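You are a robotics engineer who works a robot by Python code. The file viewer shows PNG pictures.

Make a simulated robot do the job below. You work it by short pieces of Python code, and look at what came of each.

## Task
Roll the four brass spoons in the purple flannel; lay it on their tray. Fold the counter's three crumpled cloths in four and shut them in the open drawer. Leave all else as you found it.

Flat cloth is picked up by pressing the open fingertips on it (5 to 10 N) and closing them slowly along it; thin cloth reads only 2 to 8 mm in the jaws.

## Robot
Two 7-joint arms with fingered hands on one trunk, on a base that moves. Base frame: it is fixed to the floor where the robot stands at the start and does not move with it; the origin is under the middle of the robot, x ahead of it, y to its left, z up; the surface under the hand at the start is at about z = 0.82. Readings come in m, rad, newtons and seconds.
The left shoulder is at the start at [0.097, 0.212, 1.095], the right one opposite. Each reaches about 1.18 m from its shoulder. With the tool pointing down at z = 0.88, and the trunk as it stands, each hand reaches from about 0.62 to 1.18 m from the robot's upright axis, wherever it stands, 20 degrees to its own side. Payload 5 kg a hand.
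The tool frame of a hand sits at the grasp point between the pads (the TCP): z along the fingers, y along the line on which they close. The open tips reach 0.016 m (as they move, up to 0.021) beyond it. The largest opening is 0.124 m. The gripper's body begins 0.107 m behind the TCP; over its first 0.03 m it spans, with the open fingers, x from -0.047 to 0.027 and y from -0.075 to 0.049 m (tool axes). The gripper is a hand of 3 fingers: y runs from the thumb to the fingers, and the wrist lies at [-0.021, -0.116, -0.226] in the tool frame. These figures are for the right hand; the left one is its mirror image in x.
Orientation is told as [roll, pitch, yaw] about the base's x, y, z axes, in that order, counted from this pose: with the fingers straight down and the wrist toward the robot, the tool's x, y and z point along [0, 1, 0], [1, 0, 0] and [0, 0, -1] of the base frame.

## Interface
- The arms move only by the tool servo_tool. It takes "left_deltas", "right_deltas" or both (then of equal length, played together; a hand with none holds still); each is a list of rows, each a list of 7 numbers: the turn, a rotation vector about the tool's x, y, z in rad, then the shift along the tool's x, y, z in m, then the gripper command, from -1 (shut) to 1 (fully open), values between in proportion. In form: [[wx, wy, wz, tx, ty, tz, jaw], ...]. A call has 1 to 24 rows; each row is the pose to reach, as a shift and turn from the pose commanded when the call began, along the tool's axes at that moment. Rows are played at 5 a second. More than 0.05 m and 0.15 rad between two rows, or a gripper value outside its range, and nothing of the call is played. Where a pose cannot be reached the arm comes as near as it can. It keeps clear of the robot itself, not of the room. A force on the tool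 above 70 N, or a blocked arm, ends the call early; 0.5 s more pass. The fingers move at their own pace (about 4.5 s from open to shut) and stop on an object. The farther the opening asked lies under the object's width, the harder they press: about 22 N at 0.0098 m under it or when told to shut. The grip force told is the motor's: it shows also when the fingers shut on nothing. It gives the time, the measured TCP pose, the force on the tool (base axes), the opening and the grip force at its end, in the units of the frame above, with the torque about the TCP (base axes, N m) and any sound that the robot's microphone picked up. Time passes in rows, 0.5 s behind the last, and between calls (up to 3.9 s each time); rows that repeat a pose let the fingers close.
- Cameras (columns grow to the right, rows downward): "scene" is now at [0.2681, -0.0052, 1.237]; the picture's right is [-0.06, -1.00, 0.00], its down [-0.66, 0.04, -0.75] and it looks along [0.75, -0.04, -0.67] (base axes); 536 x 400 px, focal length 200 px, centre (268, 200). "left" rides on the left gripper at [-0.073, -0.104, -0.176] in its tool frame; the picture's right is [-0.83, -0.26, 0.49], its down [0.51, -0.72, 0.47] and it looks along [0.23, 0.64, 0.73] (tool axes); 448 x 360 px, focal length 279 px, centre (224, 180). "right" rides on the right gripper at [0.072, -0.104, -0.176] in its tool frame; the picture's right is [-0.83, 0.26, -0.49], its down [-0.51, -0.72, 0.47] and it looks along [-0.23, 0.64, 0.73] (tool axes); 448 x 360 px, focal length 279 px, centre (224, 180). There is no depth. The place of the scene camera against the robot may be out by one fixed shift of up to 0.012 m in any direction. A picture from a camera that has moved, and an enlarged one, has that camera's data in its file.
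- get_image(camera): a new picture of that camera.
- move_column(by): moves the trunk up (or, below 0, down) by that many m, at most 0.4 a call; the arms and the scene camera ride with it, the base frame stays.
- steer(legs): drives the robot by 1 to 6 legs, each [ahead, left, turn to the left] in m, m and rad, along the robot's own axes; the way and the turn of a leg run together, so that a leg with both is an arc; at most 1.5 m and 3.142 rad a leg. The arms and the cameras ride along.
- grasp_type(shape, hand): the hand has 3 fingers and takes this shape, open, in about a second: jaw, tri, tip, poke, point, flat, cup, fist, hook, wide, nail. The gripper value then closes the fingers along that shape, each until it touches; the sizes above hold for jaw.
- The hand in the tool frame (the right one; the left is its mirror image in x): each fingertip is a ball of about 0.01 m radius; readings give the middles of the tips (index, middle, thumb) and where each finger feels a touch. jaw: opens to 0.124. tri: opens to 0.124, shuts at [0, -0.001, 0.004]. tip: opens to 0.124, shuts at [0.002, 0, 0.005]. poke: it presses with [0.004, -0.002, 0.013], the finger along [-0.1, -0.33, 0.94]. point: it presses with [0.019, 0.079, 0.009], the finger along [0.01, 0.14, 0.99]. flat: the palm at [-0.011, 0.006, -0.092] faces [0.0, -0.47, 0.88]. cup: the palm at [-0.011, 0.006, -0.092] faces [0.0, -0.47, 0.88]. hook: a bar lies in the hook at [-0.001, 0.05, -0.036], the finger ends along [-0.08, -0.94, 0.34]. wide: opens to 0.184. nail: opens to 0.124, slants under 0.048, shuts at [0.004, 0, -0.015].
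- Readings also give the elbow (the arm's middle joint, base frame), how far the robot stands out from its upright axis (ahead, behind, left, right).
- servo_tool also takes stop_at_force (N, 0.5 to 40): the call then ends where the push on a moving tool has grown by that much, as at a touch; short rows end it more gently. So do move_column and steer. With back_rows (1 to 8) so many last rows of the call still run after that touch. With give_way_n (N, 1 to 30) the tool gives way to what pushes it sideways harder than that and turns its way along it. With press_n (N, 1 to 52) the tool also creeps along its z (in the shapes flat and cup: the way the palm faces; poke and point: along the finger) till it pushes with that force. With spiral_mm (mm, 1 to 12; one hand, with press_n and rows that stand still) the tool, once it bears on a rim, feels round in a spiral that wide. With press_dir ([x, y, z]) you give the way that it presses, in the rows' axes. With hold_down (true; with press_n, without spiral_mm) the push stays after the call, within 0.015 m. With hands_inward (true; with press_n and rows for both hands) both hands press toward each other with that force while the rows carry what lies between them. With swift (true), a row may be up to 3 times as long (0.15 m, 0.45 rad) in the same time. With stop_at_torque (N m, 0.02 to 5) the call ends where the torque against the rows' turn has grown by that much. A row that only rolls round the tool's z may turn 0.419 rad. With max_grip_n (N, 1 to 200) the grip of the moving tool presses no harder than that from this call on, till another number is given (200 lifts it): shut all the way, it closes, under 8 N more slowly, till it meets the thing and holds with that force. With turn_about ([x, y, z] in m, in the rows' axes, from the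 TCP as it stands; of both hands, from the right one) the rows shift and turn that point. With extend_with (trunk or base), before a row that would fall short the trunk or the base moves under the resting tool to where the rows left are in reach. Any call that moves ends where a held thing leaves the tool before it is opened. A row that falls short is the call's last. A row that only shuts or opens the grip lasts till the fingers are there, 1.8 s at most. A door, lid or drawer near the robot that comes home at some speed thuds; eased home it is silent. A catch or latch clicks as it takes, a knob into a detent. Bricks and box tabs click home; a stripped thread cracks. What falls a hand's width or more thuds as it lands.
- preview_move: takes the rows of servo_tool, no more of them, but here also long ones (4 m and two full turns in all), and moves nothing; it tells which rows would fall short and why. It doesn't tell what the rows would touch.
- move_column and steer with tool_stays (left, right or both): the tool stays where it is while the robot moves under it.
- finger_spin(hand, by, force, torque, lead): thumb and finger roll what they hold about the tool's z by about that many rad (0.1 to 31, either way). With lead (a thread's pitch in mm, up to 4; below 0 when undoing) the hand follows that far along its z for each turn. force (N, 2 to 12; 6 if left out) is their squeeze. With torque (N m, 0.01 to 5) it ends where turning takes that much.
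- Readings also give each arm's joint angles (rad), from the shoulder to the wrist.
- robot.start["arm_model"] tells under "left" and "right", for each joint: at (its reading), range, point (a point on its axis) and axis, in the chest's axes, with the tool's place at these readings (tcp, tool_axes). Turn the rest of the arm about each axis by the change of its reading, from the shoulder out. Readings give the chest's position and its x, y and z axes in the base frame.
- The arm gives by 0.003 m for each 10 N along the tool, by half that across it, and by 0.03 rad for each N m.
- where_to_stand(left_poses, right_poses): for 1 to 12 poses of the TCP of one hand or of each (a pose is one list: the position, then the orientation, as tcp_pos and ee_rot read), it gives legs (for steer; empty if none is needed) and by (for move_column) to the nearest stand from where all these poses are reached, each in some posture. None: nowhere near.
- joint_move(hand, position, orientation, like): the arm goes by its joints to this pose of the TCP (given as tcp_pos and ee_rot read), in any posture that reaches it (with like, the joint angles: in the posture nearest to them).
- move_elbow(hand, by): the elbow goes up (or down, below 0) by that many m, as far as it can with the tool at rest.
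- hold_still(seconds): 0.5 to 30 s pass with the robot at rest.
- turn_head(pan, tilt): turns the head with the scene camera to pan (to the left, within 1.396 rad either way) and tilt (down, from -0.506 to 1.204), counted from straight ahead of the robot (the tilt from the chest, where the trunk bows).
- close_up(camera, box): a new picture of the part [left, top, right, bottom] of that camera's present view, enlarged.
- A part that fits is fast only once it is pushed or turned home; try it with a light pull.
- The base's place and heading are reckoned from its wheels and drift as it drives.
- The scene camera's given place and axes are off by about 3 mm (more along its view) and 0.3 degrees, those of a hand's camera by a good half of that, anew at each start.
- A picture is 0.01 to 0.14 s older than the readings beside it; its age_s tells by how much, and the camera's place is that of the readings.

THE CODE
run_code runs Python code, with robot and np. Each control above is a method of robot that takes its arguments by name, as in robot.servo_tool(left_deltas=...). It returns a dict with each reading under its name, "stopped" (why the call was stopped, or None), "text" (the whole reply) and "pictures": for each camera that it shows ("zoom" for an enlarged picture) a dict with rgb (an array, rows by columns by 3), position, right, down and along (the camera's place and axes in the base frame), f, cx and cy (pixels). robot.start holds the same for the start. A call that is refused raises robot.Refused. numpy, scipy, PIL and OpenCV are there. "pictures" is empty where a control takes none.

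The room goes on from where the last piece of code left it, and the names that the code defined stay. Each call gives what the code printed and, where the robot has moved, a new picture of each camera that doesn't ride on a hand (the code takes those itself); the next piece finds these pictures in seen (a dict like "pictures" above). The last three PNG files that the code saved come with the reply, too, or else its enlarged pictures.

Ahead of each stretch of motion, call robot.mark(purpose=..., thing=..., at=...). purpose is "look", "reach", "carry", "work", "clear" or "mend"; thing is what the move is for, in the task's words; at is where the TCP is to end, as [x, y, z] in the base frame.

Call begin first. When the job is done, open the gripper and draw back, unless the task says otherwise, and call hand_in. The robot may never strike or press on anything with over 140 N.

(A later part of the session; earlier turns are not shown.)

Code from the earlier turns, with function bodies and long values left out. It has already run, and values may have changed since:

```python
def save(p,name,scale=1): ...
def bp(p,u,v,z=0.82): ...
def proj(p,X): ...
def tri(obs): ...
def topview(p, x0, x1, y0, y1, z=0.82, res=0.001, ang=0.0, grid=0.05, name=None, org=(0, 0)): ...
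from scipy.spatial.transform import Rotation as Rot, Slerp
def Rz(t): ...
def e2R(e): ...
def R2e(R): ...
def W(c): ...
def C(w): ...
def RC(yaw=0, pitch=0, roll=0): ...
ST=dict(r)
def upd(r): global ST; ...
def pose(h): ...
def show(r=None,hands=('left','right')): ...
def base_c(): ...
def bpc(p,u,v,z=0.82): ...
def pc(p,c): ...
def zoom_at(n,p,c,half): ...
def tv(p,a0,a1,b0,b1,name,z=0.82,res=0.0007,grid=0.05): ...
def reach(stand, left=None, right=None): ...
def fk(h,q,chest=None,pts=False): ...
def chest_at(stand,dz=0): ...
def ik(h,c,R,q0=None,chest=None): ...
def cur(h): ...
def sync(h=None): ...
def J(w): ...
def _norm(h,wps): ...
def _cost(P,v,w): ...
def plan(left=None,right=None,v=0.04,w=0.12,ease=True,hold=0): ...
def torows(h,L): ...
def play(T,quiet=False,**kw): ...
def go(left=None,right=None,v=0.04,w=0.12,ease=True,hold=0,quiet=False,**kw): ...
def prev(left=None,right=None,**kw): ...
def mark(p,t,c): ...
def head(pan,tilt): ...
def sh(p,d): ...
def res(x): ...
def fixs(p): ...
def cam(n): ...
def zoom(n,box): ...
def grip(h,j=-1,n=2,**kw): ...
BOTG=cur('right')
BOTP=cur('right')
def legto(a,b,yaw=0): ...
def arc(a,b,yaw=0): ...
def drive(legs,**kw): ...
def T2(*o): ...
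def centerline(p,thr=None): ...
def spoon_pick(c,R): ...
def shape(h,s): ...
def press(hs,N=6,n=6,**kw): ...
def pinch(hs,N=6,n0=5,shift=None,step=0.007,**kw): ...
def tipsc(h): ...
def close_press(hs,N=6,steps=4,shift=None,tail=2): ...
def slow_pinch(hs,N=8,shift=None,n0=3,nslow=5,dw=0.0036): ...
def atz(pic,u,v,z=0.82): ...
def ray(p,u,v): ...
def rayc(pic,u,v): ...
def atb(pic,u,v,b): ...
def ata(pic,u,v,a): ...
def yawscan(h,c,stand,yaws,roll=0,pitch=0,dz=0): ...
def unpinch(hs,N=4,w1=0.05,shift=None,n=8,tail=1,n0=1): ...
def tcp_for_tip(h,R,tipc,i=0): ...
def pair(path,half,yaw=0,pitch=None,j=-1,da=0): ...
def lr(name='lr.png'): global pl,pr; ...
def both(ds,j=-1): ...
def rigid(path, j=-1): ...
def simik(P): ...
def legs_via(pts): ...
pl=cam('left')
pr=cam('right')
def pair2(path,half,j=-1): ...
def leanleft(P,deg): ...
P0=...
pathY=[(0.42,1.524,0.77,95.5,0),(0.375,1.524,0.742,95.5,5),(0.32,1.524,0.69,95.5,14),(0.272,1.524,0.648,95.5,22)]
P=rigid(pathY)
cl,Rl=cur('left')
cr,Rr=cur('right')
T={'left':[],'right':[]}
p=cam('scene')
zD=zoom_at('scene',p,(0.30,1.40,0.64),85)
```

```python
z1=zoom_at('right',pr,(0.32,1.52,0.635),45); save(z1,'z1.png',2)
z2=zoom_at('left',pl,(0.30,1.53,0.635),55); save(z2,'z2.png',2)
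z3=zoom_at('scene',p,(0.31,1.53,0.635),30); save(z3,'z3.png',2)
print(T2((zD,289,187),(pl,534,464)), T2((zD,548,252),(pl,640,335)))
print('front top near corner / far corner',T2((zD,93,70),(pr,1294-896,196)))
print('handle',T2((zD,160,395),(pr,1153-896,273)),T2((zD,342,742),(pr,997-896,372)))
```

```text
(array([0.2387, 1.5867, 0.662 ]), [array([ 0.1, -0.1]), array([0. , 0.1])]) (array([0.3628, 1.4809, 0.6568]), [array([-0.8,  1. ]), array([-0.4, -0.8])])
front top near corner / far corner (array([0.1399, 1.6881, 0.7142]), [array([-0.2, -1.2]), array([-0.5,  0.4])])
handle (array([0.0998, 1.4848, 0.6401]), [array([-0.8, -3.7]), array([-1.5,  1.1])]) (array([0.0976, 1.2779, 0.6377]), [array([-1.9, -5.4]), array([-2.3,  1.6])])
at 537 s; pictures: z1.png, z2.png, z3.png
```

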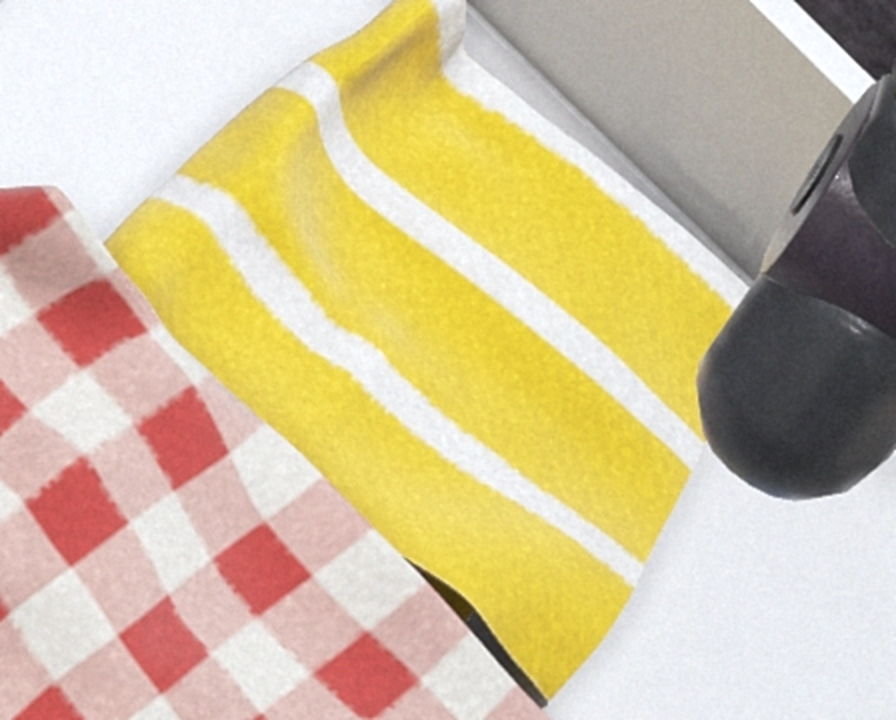

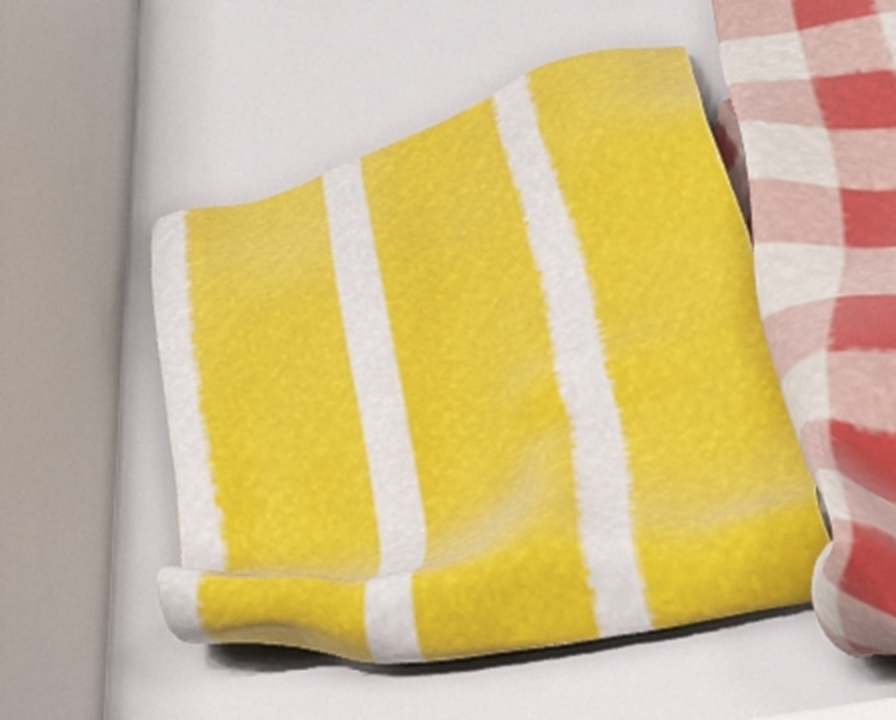

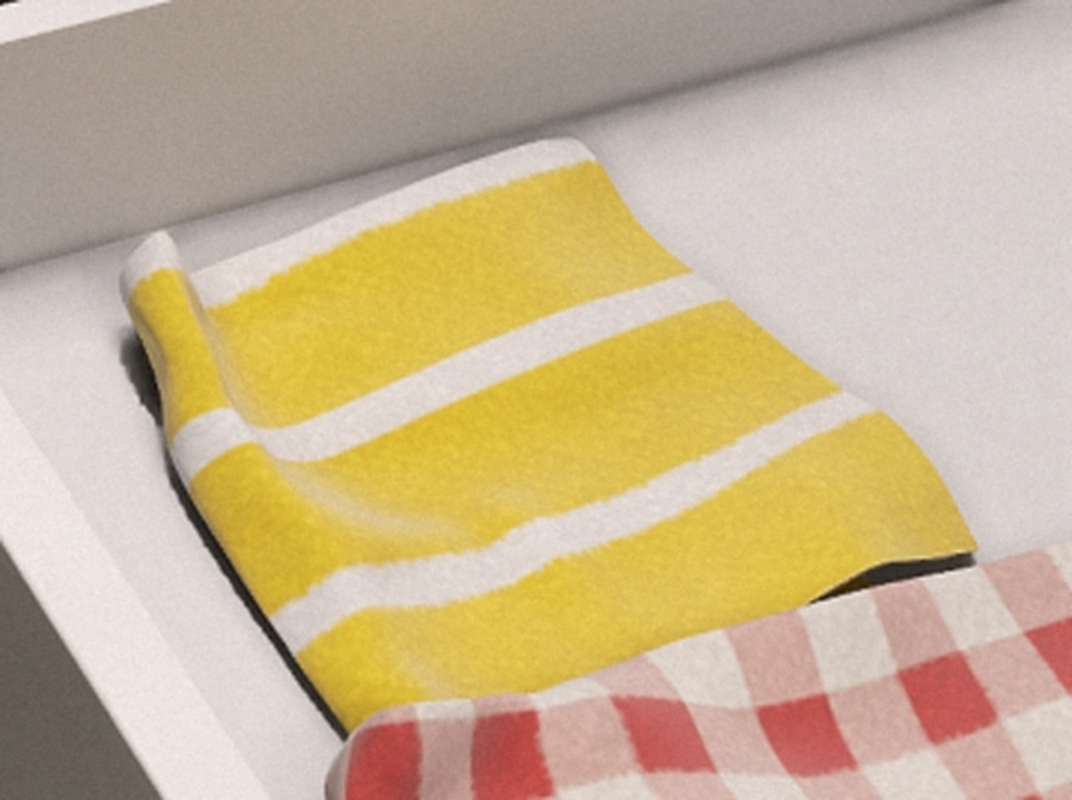

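```python
for n,a,b,c in [('corner',(975,550),(686,47),(545,705)),('s1 near',(882,410),(527,75),(635,587)),('s1 far',(842,390),(493,95),(641,565)),('s2 near',(728,300),(360,158),(692,470)),('s3',(597,160),(187,212),None)]:
    o=[(z3,*a),(z2,*b)]+([(z1,*c)] if c else [])
    X,e=T2(*o); print(n,X.round(3),np.abs(np.array(e)).max())
print('floor check',T2((zD,722,72),(pl,531,236)))
z4=zoom_at('right',pr,(0.36,1.47,0.64),20); save(z4,'z4.png',2)
z5=zoom_at('scene',p,(0.35,1.47,0.64),14); save(z5,'z5.png',2)
z6=zoom_at('left',pl,(0.35,1.47,0.64),25); save(z6,'z6.png',2)
```

```text
corner [0.396 1.473 0.614] 9.8
s1 near [0.395 1.511 0.624] 10.8
s1 far [0.393 1.521 0.62 ] 9.6
s2 near [0.39  1.56  0.615] 10.0
s3 [0.379 1.604 0.624] 0.4
floor check (array([0.6551, 1.6256, 0.6109]), [array([ 0.2, -0.5]), array([0.2, 0.2])])
at 537 s; pictures: z4.png, z5.png, z6.png
```

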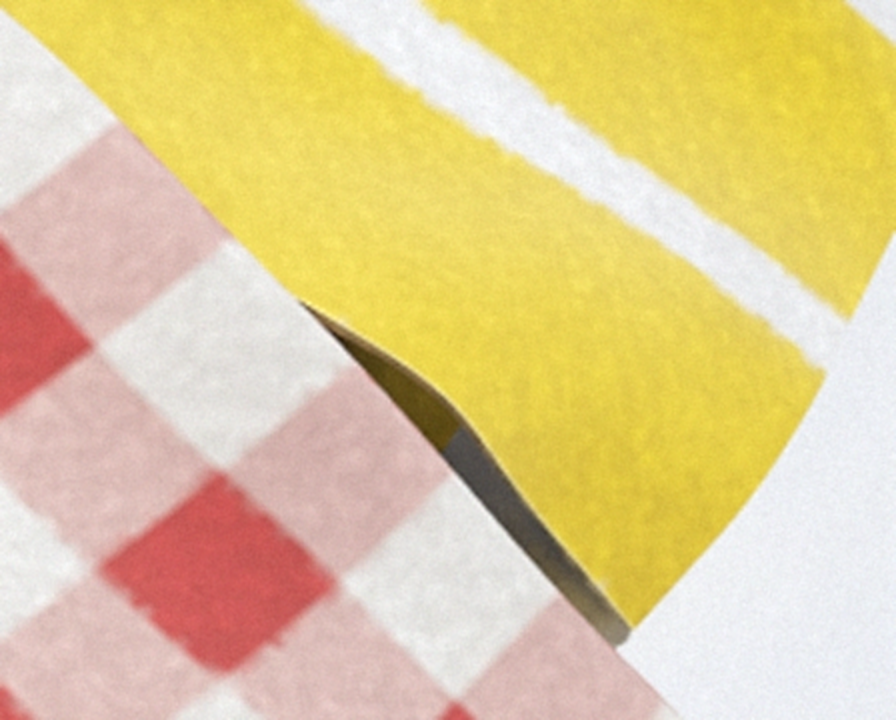

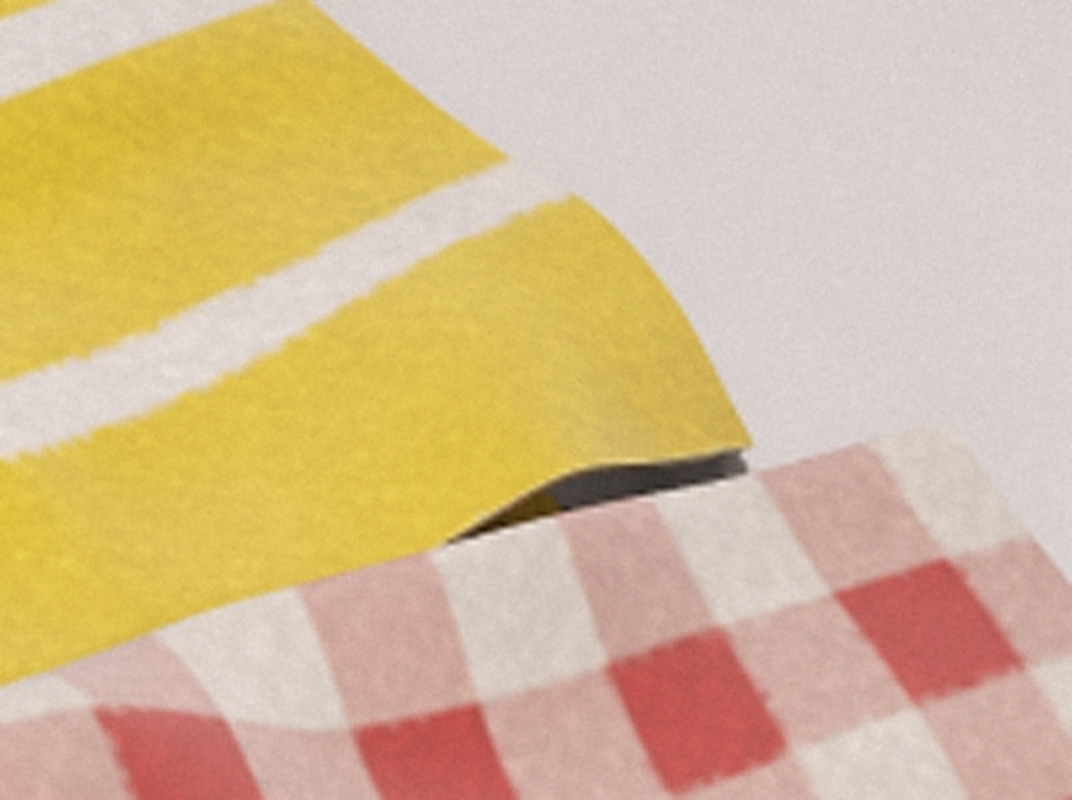

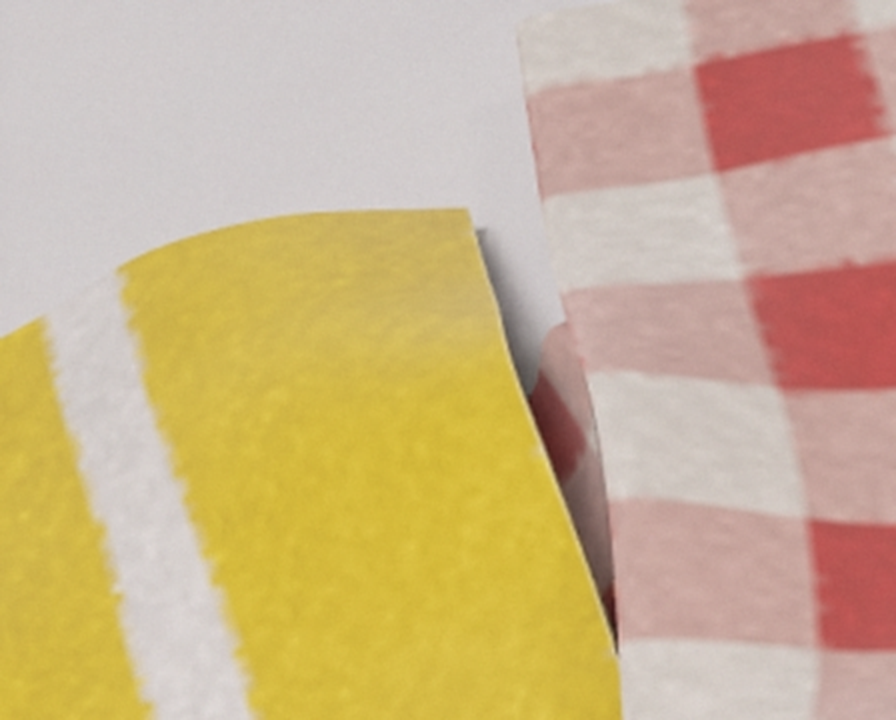

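```python
zH=zoom_at('scene',p,(0.58,1.38,0.78),70); save(zH,'z1.png',2)
print('upper handle',T2((p,408*2,181*2),(pl,586,97)))
print('face top far',ata(p,275*2,192*2,0.133),'near top',ata(p,388*2,375*2,0.133),'near bottom',ata(p,366*2,385*2,0.133))
for yw,pt,b in [(15,-45,1.38),(25,-45,1.38),(10,-35,1.38),(15,-45,1.55)]:
    R=RC(yw,pt)
    print(yw,pt,b); simik(dict(left=[((0.04,b+0.05,0.80),RC(yw,pt*0.7),-1),((0.085,b,0.69),R,-1),((0.3,b,0.69),R,-1),((0.59,b,0.69),R,-1)]))
```

```text
upper handle (array([0.5899, 1.4714, 0.7933]), [array([-0.1,  0.4]), array([-0.5, -0.5])])
face top far [0.133 1.668 0.725] near top [0.133 1.067 0.706] near bottom [0.133 1.066 0.568]
15 -45 1.38
left [0.04 1.43 0.8 ] e0.000 elb [-0.62  1.41  0.93] wr [-0.17  1.39  0.93] zdir [ 0.5   0.14 -0.85]
left [0.085 1.38  0.69 ] e0.000 elb [-0.59  1.29  0.76] wr [-0.15  1.34  0.77] zdir [ 0.68  0.18 -0.71]
left [0.3  1.38 0.69] e0.000 elb [-0.38  1.32  0.71] wr [0.06 1.34 0.77] zdir [ 0.68  0.18 -0.71]
left [0.59 1.38 0.69] e0.000 elb [-0.09  1.27  0.77] wr [0.35 1.34 0.77] zdir [ 0.68  0.18 -0.71]
25 -45 1.38
left [0.04 1.43 0.8 ] e0.000 elb [-0.6   1.41  0.91] wr [-0.17  1.36  0.93] zdir [ 0.47  0.22 -0.85]
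left [0.085 1.38  0.69 ] e0.000 elb [-0.59  1.31  0.76] wr [-0.14  1.3   0.77] zdir [ 0.64  0.3  -0.71]
left [0.3  1.38 0.69] e0.000 elb [-0.37  1.33  0.71] wr [0.07 1.3  0.77] zdir [ 0.64  0.3  -0.71]
left [0.59 1.38 0.69] e0.000 elb [-0.08  1.27  0.78] wr [0.36 1.3  0.77] zdir [ 0.64  0.3  -0.71]
10 -35 1.38
left [0.04 1.43 0.8 ] e0.000 elb [-0.6   1.44  0.97] wr [-0.16  1.42  0.96] zdir [ 0.41  0.07 -0.91]
left [0.085 1.38  0.69 ] e0.000 elb [-0.58  1.37  0.82] wr [-0.14  1.36  0.81] zdir [ 0.56  0.1  -0.82]
left [0.3  1.38 0.69] e0.000 elb [-0.36  1.4   0.77] wr [0.08 1.36 0.81] zdir [ 0.56  0.1  -0.82]
left [0.59 1.38 0.69] e0.000 elb [-0.08  1.33  0.85] wr [0.37 1.36 0.81] zdir [ 0.56  0.1  -0.82]
15 -45 1.55
left [0.04 1.6  0.8 ] e0.000 elb [-0.6   1.45  1.  ] wr [-0.17  1.56  0.93] zdir [ 0.5   0.14 -0.85]
left [0.085 1.55  0.69 ] e0.000 elb [-0.57  1.37  0.82] wr [-0.15  1.51  0.77] zdir [ 0.68  0.18 -0.71]
left [0.3  1.55 0.69] e0.000 elb [-0.36  1.38  0.76] wr [0.06 1.51 0.77] zdir [ 0.68  0.18 -0.71]
left [0.59 1.55 0.69] e0.000 elb [-0.03  1.33  0.9 ] wr [0.35 1.51 0.77] zdir [ 0.68  0.18 -0.71]
at 537 s; pictures: z1.png
```

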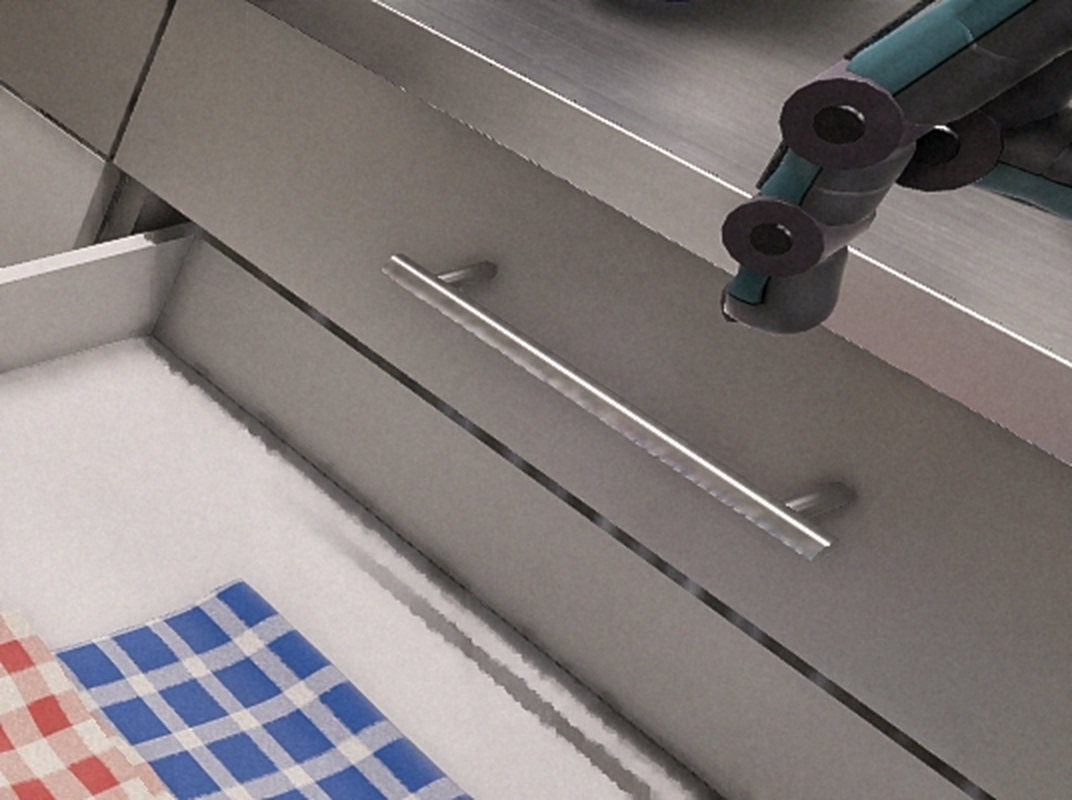

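```python
def simst(st,h,wps):
    ch=chest_at(st); q=np.array(ST[h+'_joint angles']); s=''
    for c,R in wps:
        q,e=ik(h,c,R,q,ch); X=fk(h,q,ch,True)[2]; s+=f" | e{e:.3f} q4 {q[3]:.2f} {C(X[3]).round(2)}"
    print(st,s)
for st in [(-0.2,0.62,40),(-0.2,0.7,30),(-0.18,0.6,30),(-0.15,0.55,45)]:
    for yw,pt,b in [(25,-40,1.2),(30,-40,1.38)]:
        R=RC(yw,pt); print(yw,pt,b,end=' ')
        simst(st,'left',[((0.06,b,0.85),RC(yw,pt*0.6)),((0.085,b,0.69),R),((0.3,b,0.69),R),((0.61,b,0.69),R)])
```

```text
25 -40 1.2 (-0.2, 0.62, 40)  | e0.031 q4 2.48 [-0.55  1.22  1.09] | e0.000 q4 2.33 [-0.5   1.25  1.01] | e0.000 q4 2.07 [-0.3   1.29  0.93] | e0.000 q4 1.34 [-0.03  1.22  0.91]
30 -40 1.38 (-0.2, 0.62, 40)  | e0.000 q4 2.20 [-0.55  1.22  1.09] | e0.000 q4 2.03 [-0.5   1.25  1.03] | e0.000 q4 1.78 [-0.32  1.3   0.97] | e0.000 q4 0.99 [-0.02  1.23  0.94]
25 -40 1.2 (-0.2, 0.7, 30)  | e0.106 q4 2.48 [-0.53  1.29  1.11] | e0.000 q4 2.48 [-0.41  1.37  1.03] | e0.000 q4 2.24 [-0.23  1.39  0.96] | e0.000 q4 1.56 [0.02 1.32 0.94]
30 -40 1.38 (-0.2, 0.7, 30)  | e0.000 q4 2.43 [-0.56  1.27  1.09] | e0.000 q4 2.22 [-0.46  1.34  1.07] | e0.000 q4 2.01 [-0.26  1.41  1.04] | e0.000 q4 1.32 [0.02 1.34 1.01]
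25 -40 1.2 (-0.18, 0.6, 30)  | e0.035 q4 2.48 [-0.56  1.15  1.1 ] | e0.000 q4 2.34 [-0.45  1.24  1.08] | e0.000 q4 2.15 [-0.24  1.31  1.03] | e0.000 q4 1.50 [0.03 1.25 1.01]
30 -40 1.38 (-0.18, 0.6, 30)  | e0.000 q4 2.20 [-0.36  1.07  0.71] | e0.000 q4 2.03 [-0.35  0.93  0.65] | e0.000 q4 1.84 [-0.16  0.95  0.63] | e0.000 q4 1.17 [0.08 0.97 0.73]
25 -40 1.2 (-0.15, 0.55, 45)  | e0.000 q4 2.43 [-0.56  1.11  1.09] | e0.000 q4 2.22 [-0.51  1.15  1.03] | e0.000 q4 2.00 [-0.32  1.22  0.96] | e0.000 q4 1.31 [-0.03  1.17  0.94]
30 -40 1.38 (-0.15, 0.55, 45)  | e0.000 q4 2.03 [-0.53  1.14  1.08] | e0.000 q4 1.87 [-0.49  1.16  1.01] | e0.000 q4 1.66 [-0.32  1.22  0.96] | e0.000 q4 0.88 [-0.    1.16  0.93]
at 537 s; pictures: none, as the robot has not moved
```

```python
mark('reach','open drawer',(0.10,1.53,0.68))
Rp=RC(22,-40)
go(left=[((0.065,1.52,0.83),RC(22,-25),-1)],v=0.03)
el=C(np.array(ST['left_elbow'])); print(el)
if el[2]<1.04:
    r=upd(robot.move_elbow(hand='left',by=float(1.1-el[2]))); sync(); show(r,('left',))
simik(dict(left=[((0.07,1.53,0.74),Rp,-1),((0.10,1.53,0.68),Rp,-1),((0.3,1.53,0.68),Rp,-1),((0.615,1.53,0.68),RC(22,-52),-1)]))
```

```text
t 538.0 stopped None
  left c [0.0648 1.5189 0.8301] rpy [ -0.2 -24.6  22.2] F [-0.7  0.4  1.3] w 0.0 g 11.7 elb [-0.57  1.46  0.98] q [ 1.76  1.01 -1.31  2.17  0.67 -0.68  0.76]
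  > left joints allow a turn about the tool's z of: [0.349, -2.269]
  > stops so far: 1
[-0.5716  1.4578  0.9812]
t 539.6 stopped None
  left c [0.0643 1.5193 0.8309] rpy [ -0.2 -24.7  22.2] F [-0.3  0.6  1.8] w 0.0002 g 2.2 elb [-0.56  1.48  1.09] q [ 2.23  1.01 -1.87  2.17  0.45 -0.53  1.16]
  > stops so far: 1
left [0.07 1.53 0.74] e0.000 elb [-0.59  1.43  0.93] wr [-0.15  1.46  0.84] zdir [ 0.6   0.24 -0.77]
left [0.1  1.53 0.68] e0.000 elb [-0.55  1.42  0.88] wr [-0.12  1.46  0.78] zdir [ 0.6   0.24 -0.77]
left [0.3  1.53 0.68] e0.000 elb [-0.36  1.46  0.86] wr [0.08 1.46 0.78] zdir [ 0.6   0.24 -0.77]
left [0.615 1.53  0.68 ] e0.004 elb [-0.    1.29  0.9 ] wr [0.37 1.45 0.73] zdir [ 0.73  0.3  -0.62]
at 540 s; pictures: scene
```

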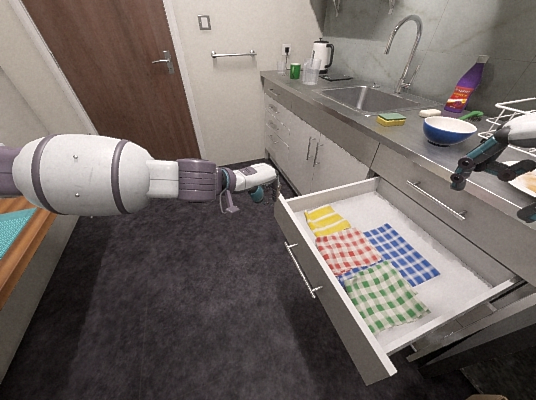

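```python
for yw,pt in [(22,-25),(10,-25),(0,-25),(35,-25),(10,-18),(-10,-25)]:
    q=np.array(ST['left_joint angles']); s=''
    for c,R in [((0.065,1.52,0.78),RC((22+yw)/2,pt)),((0.07,1.52,0.72),RC(yw,pt)),((0.09,1.52,0.675),RC(yw,pt)),((0.2,1.52,0.675),RC(yw,pt-3)),((0.4,1.515,0.675),RC(yw,pt-12)),((0.615,1.51,0.675),RC(yw,-48))]:
        q,e=ik('left',c,R,q); X=fk('left',q,None,True)[2]; s+=f" | e{e:.3f} {C(X[3]).round(2)}"
    print(yw,pt,s)
```

```text
22 -25  | e0.000 [-0.55  1.48  1.06] | e0.000 [-0.54  1.48  1.01] | e0.000 [-0.52  1.48  0.98] | e0.000 [-0.42  1.49  0.95] | e0.000 [-0.25  1.46  0.88] | e0.000 [-0.01  1.31  0.91]
10 -25  | e0.000 [-0.55  1.48  1.07] | e0.000 [-0.54  1.48  1.05] | e0.000 [-0.52  1.48  1.  ] | e0.000 [-0.43  1.5   0.97] | e0.000 [-0.26  1.46  0.88] | e0.006 [0.01 1.28 0.91]
0 -25  | e0.000 [-0.55  1.48  1.09] | e0.000 [-0.51  1.5   1.09] | e0.000 [-0.49  1.5   1.05] | e0.000 [-0.41  1.51  1.01] | e0.000 [-0.24  1.48  0.93] | e0.024 [0.01 1.29 0.92]
35 -25  | e0.000 [-0.55  1.48  1.05] | e0.000 [-0.53  1.48  1.  ] | e0.000 [-0.5   1.48  0.97] | e0.000 [-0.4   1.49  0.94] | e0.000 [-0.22  1.46  0.9 ] | e0.000 [0.   1.29 0.91]
10 -18  | e0.000 [-0.53  1.49  1.12] | e0.000 [-0.51  1.5   1.1 ] | e0.000 [-0.49  1.5   1.05] | e0.000 [-0.4   1.51  1.02] | e0.000 [-0.24  1.48  0.94] | e0.006 [0.01 1.28 0.91]
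-10 -25  | e0.000 [-0.54  1.49  1.12] | e0.000 [-0.48  1.5   1.13] | e0.000 [-0.46  1.51  1.09] | e0.000 [-0.37  1.52  1.05] | e0.000 [-0.21  1.48  0.98] | e0.047 [0.   1.3  0.92]
at 540 s; pictures: none, as the robot has not moved
```

```python
go(left=[((0.065,1.523,0.77),RC(12,-24),-1),((0.068,1.525,0.715),RC(5,-24),-1),((0.08,1.525,0.678),RC(4,-24),-1)],v=0.03)
mark('work','open drawer',(0.61,1.515,0.675))
if C(np.array(ST['left_elbow']))[2]>0.95 and not ST['stopped']:
    go(left=[((0.13,1.525,0.676),RC(4,-25),-1)],v=0.012)
    if not ST['stopped'] and np.linalg.norm(ST['left_contact_force'])<25:
        go(left=[((0.22,1.524,0.676),RC(7,-30),-1),((0.33,1.522,0.676),RC(12,-37),-1)],v=0.024)
p=cam('scene'); save(zoom_at('scene',p,(0.42,1.42,0.68),110),'z1.png',2); lr()
```

```text
t 541.5 stopped None
  left c [0.0804 1.5257 0.6774] rpy [  0.1 -24.1   4.2] F [-0.6  0.8  1.7] w 0.0 g 2.7 elb [-0.51  1.49  1.04] q [ 2.08  0.89 -1.99  1.87  0.42 -0.07  0.94]
  > left joints allow a turn about the tool's z of: [4.887, -2.793]
  > stops so far: 1
t 543.1 stopped None
  left c [0.1287 1.525  0.6757] rpy [  0.2 -25.    3.8] F [-5.1  0.9  1.9] w 0.0 g 3.5 elb [-0.47  1.5   1.02] q [ 2.04  0.8  -1.94  1.8   0.43 -0.09  0.94]
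  > left_touch: [-, [0.0151, 0.0444, -0.0319], -]
  > left joints allow a turn about the tool's z of: [5.061, -2.967]
  > stops so far: 1
t 545.5 stopped None
  left c [0.3288 1.5215 0.6746] rpy [ -0.1 -36.7  11.8] F [-3.6  1.9  1.7] w 0.0026 g 2.5 elb [-0.33  1.46  0.87] q [ 1.66  0.46 -1.45  1.51  0.14 -0.24  1.  ]
  > left_touch: [[-0.007, 0.0094, 0.0061], -, -]
  > left joints allow a turn about the tool's z of: [5.061, -3.491]
  > stops so far: 1
at 546 s; pictures: scene, z1.png, lr.png
```

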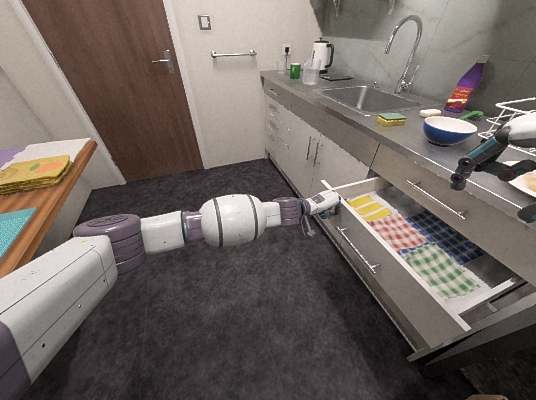

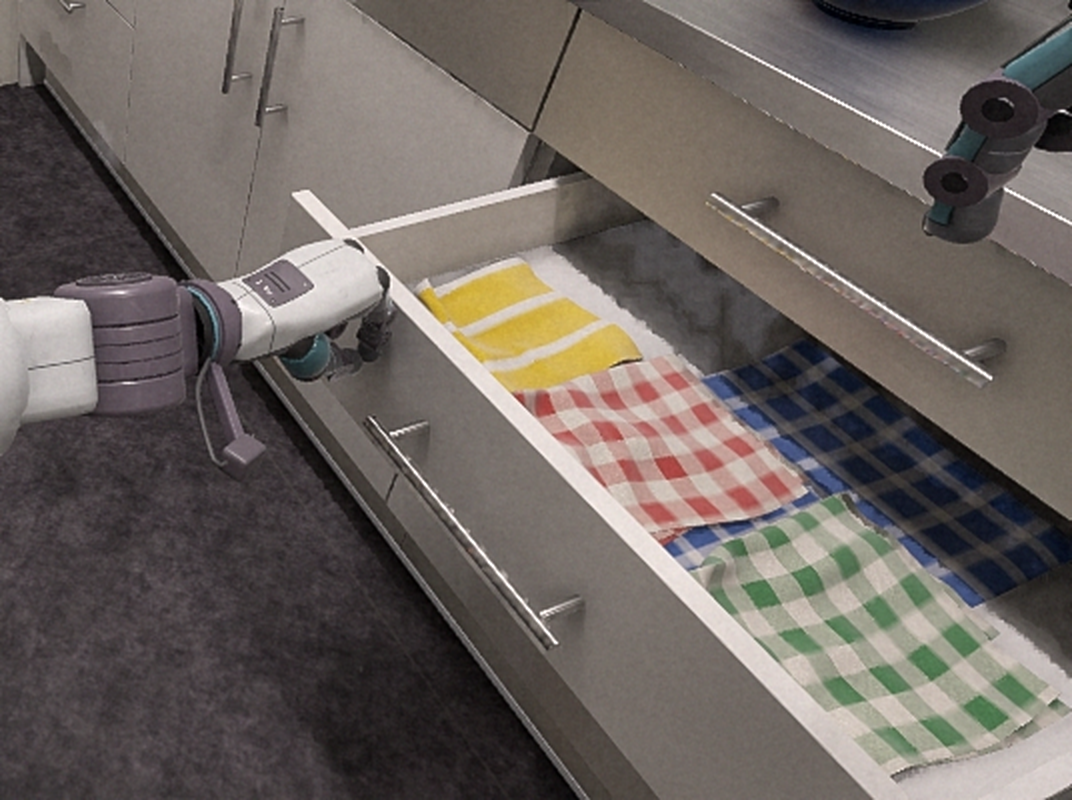

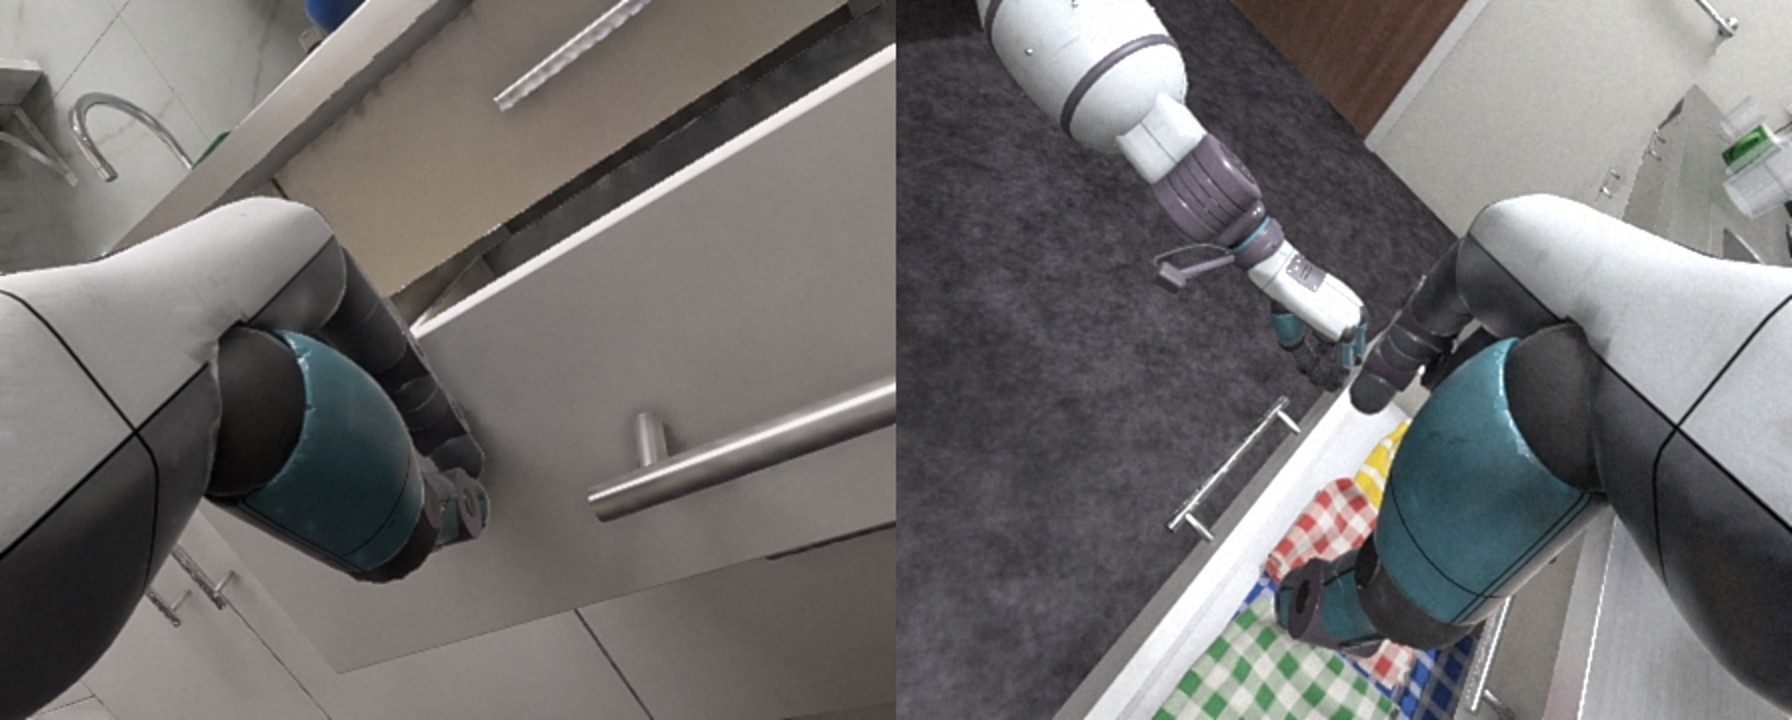

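```python
Re=RC(30,-47)
prev(left=[((0.45,1.518,0.675),RC(22,-43),-1),((0.565,1.515,0.675),Re,-1),((0.63,1.515,0.675),Re,-1)])
go(left=[((0.45,1.518,0.675),RC(22,-43),-1),((0.565,1.515,0.675),Re,-1)],v=0.024)
p=cam('scene'); save(zoom_at('scene',p,(0.58,1.40,0.70),110),'z0.png',2)
if not ST['stopped']:
    go(left=[((0.63,1.515,0.675),Re,-1)],v=0.005,ease=False,stop_at_force=10)
p=cam('scene'); save(zoom_at('scene',p,(0.60,1.38,0.70),120),'z1.png',2); lr()
```

```text
9 rows: left hand would fall short: row 9 (row 9: joint 2 at its end (1 is at the shoulder); short by 0.004 m and 0.0 rad; the last pose is in reach with the trunk moved by -0.15 m; with extend_with the robot looks for a place from which the rows are in reach)
left fingertips at the last pose, as now bent (base frame): [[1.089, 1.229, 0.676], [1.03, 1.236, 0.714], [1.076, 1.232, 0.664]]
t 548.2 stopped None
  left c [0.5641 1.5136 0.6726] rpy [ -0.1 -46.6  29.9] F [-4.   0.6  3.2] w 0.0031 g 3.1 elb [-0.08  1.28  0.79] q [ 1.44 -0.21 -0.91  0.84 -0.77 -0.27  1.29]
  > left_touch: [[-0.0091, 0.0063, 0.013], -, -]
  > left joints allow a turn about the tool's z of: [1.396, -1.222]
  > stops so far: 1
t 550.5 stopped stopped in row 9 (left hand): the force on the tool changed by as much as was asked; the commanded pose now lies on the row's line, as far along as the tool got
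  left c [0.5934 1.5154 0.6734] rpy [  0.1 -46.6  30. ] F [-5.8  2.5  2.4] w 0.0024 g 3.4 elb [-0.04  1.28  0.83] q [ 1.54 -0.27 -1.04  0.65 -0.99 -0.28  1.67]
  > left_touch: [[-0.0063, 0.0042, 0.013], -, -]
  > left joints allow a turn about the tool's z of: [0.873, -0.698]
  > heard: click
  > stops so far: 1
  > stopped in row 9 (left hand): the force on the tool changed by as much as was asked; the commanded pose now lies on the row's line, as far along as the tool got
at 550 s; pictures: scene, z0.png, z1.png, lr.png
```

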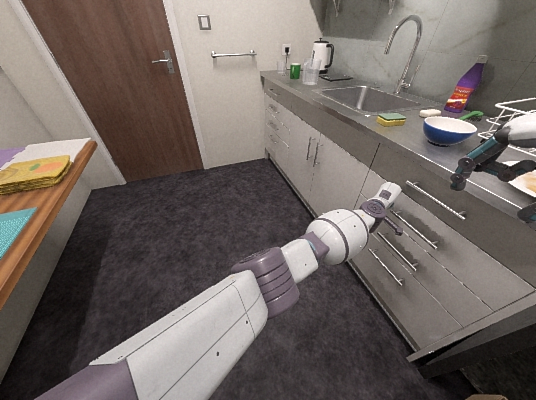

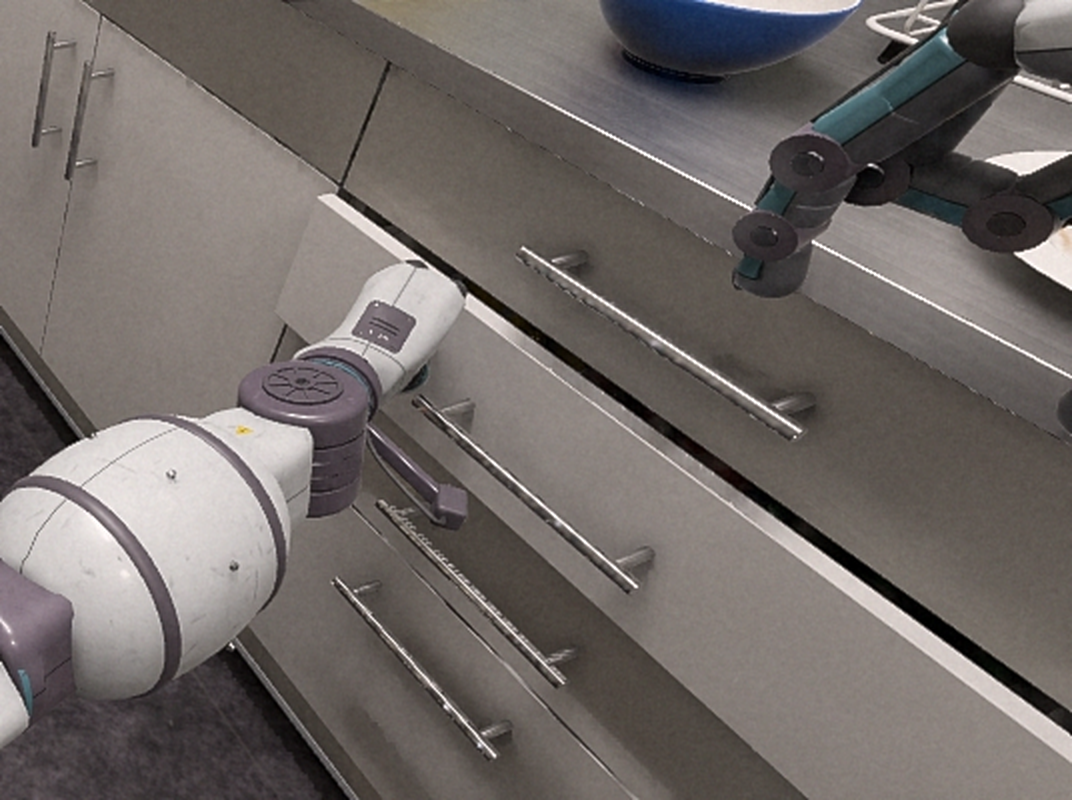

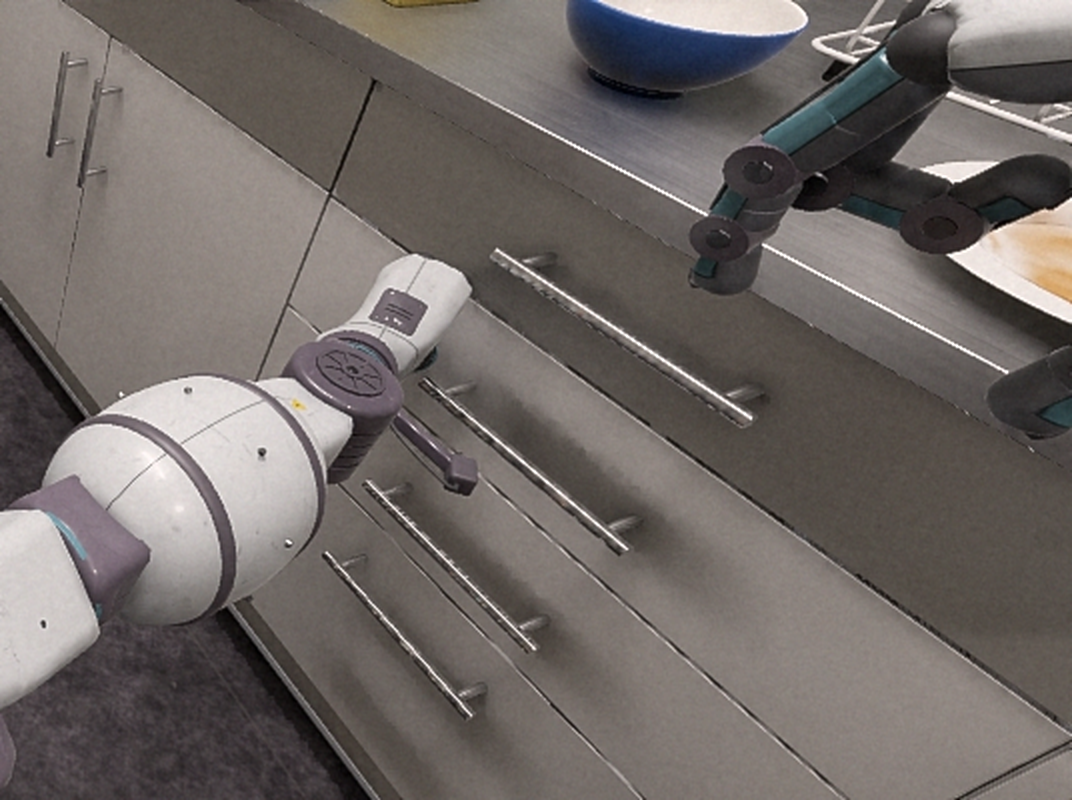

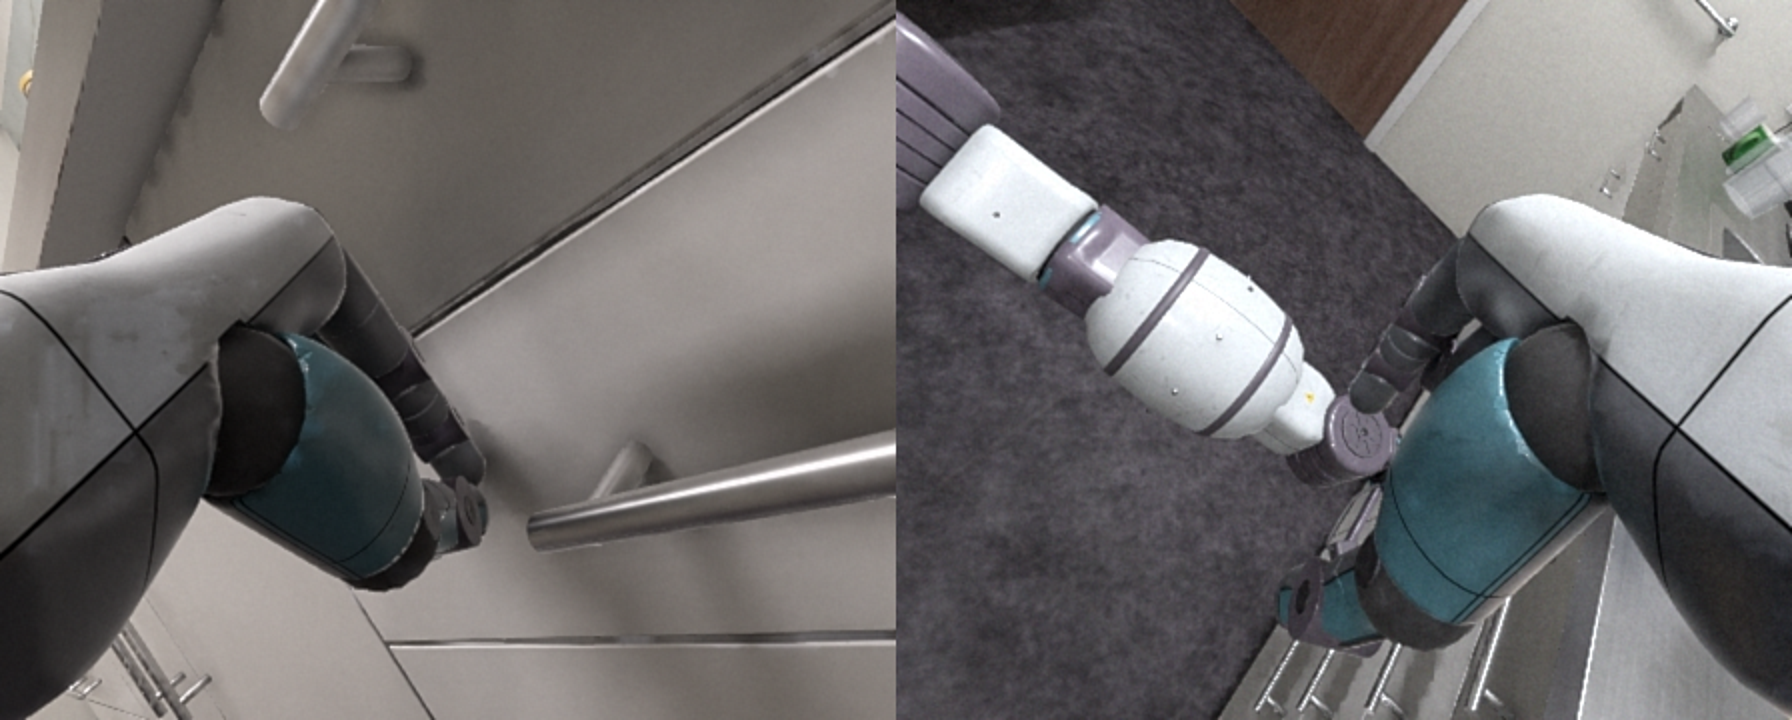

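```python
show()
print(base_c(), BOTG, BOTP)
```

```text
t 550.5 stopped stopped in row 9 (left hand): the force on the tool changed by as much as was asked; the commanded pose now lies on the row's line, as far along as the tool got
  left c [0.5934 1.5154 0.6734] rpy [  0.1 -46.6  30. ] F [-5.8  2.5  2.4] w 0.0024 g 3.4 elb [-0.04  1.28  0.83] q [ 1.54 -0.27 -1.04  0.65 -0.99 -0.28  1.67]
  right c [0.3305 1.2019 1.0219] rpy [ -1.8   0.1 105.3] F [0.  0.2 0.3] w 0.0706 g 0.1 elb [0.46 0.69 1.09] q [ 1.98  1.42 -0.95  2.21  1.75 -1.27  0.02]
  > left_touch: [[-0.0063, 0.0042, 0.013], -, -]
  > left joints allow a turn about the tool's z of: [0.873, -0.698]
  > heard: click
  > stops so far: 1
  > stopped in row 9 (left hand): the force on the tool changed by as much as was asked; the commanded pose now lies on the row's line, as far along as the tool got
[-0.2283  0.8509  1.0576] (array([0.7854, 0.1833, 1.0217]), array([[-0.058 ,  0.9983,  0.007 ],
       [ 0.9983,  0.058 , -0.0006],
       [-0.001 ,  0.007 , -1.    ]])) (array([ 1.098 , -0.3209,  1.0192]), array([[ 0.5124,  0.8587, -0.0019],
       [ 0.8587, -0.5124, -0.0012],
       [-0.002 , -0.001 , -1.    ]]))
at 550 s; pictures: none, as the robot has not moved
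```

```python
ps=cam('scene'); save(ps,'s.png',2)
simik(dict(left=[(np.array([0.53,1.50,0.70]),RC(30,-47),-1),(np.array([0.46,1.49,0.80]),RC(40,-40),-1),(np.array([0.36,1.50,0.95]),RC(55,-20),-1),(np.array([0.25,1.50,1.03]),RC(65,-10),-1)]))
print(ST['text'] if 'text' in ST else ST.keys())
```

```text
left [0.53 1.5  0.7 ] e0.000 elb [-0.13  1.35  0.81] wr [0.31 1.4  0.77] zdir [ 0.63  0.37 -0.68]
left [0.46 1.49 0.8 ] e0.000 elb [-0.17  1.4   0.84] wr [0.27 1.36 0.9 ] zdir [ 0.49  0.41 -0.77]
left [0.36 1.5  0.95] e0.000 elb [-0.15  1.44  0.92] wr [0.24 1.36 1.12] zdir [ 0.2   0.28 -0.94]
left [0.25 1.5  1.03] e0.000 elb [-0.17  1.46  0.96] wr [0.17 1.37 1.23] zdir [ 0.07  0.16 -0.98]
time: 550.5
left_tcp_pos: [1.047, 1.2459, 0.6734]
left_ee_rot: [0.002, -0.813, 0.198]
left_contact_force: [-4.7, 4.2, 2.4]
left_ft_torque: [-0.05, 0.35, -0.15]
left_width: 0.0024
left_finger_force: 3.4
left_shape: tip
left_fingertips: [[-0.005, 0.0041, 0.0041], [0.0132, -0.0051, -0.0602], [0.0012, -0.0119, 0.0028]]
left_touch: [[-0.0063, 0.0042, 0.013], -, -]
left_joint angles: [1.541, -0.271, -1.037, 0.653, -0.99, -0.276, 1.672]
left_elbow: [0.3713, 1.2309, 0.832]
right_tcp_pos: [0.6976, 1.033, 1.0219]
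right_ee_rot: [-0.031, 0.002, 1.513]
right_contact_force: [0.1, 0.2, 0.3]
right_ft_torque: [-0.06, 0.03, 0.02]
right_width: 0.0706
right_finger_force: 0.1
right_shape: tip
right_fingertips: [[0.0003, 0.0449, 0.005], [-0.0131, -0.0043, -0.0568], [0.0003, -0.0462, 0.0043]]
right_joint angles: [1.981, 1.422, -0.953, 2.21, 1.749, -1.269, 0.021]
right_elbow: [0.6611, 0.505, 1.0921]
left joints allow a turn about the tool's z of: [0.873, -0.698]
trunk travel left (down, up): [-0.282, 0.281]
robot x, y, heading: [0.0559, 0.8792, 0.732]
stands out: [1.01, 0.3, 0.29, 0.77]
chest position: [0.1183, 0.9329, 1.1052]
chest axes: [[0.6044, 0.541, -0.5849], [-0.6672, 0.7449, -0.0004], [0.4354, 0.3905, 0.8111]]
head pan, tilt: [0.152, 0.721]
heard: click
stops so far: 1
stopped in row 9 (left hand): the force on the tool changed by as much as was asked; the commanded pose now lies on the row's line, as far along as the tool got
at 550 s; pictures: s.png
```

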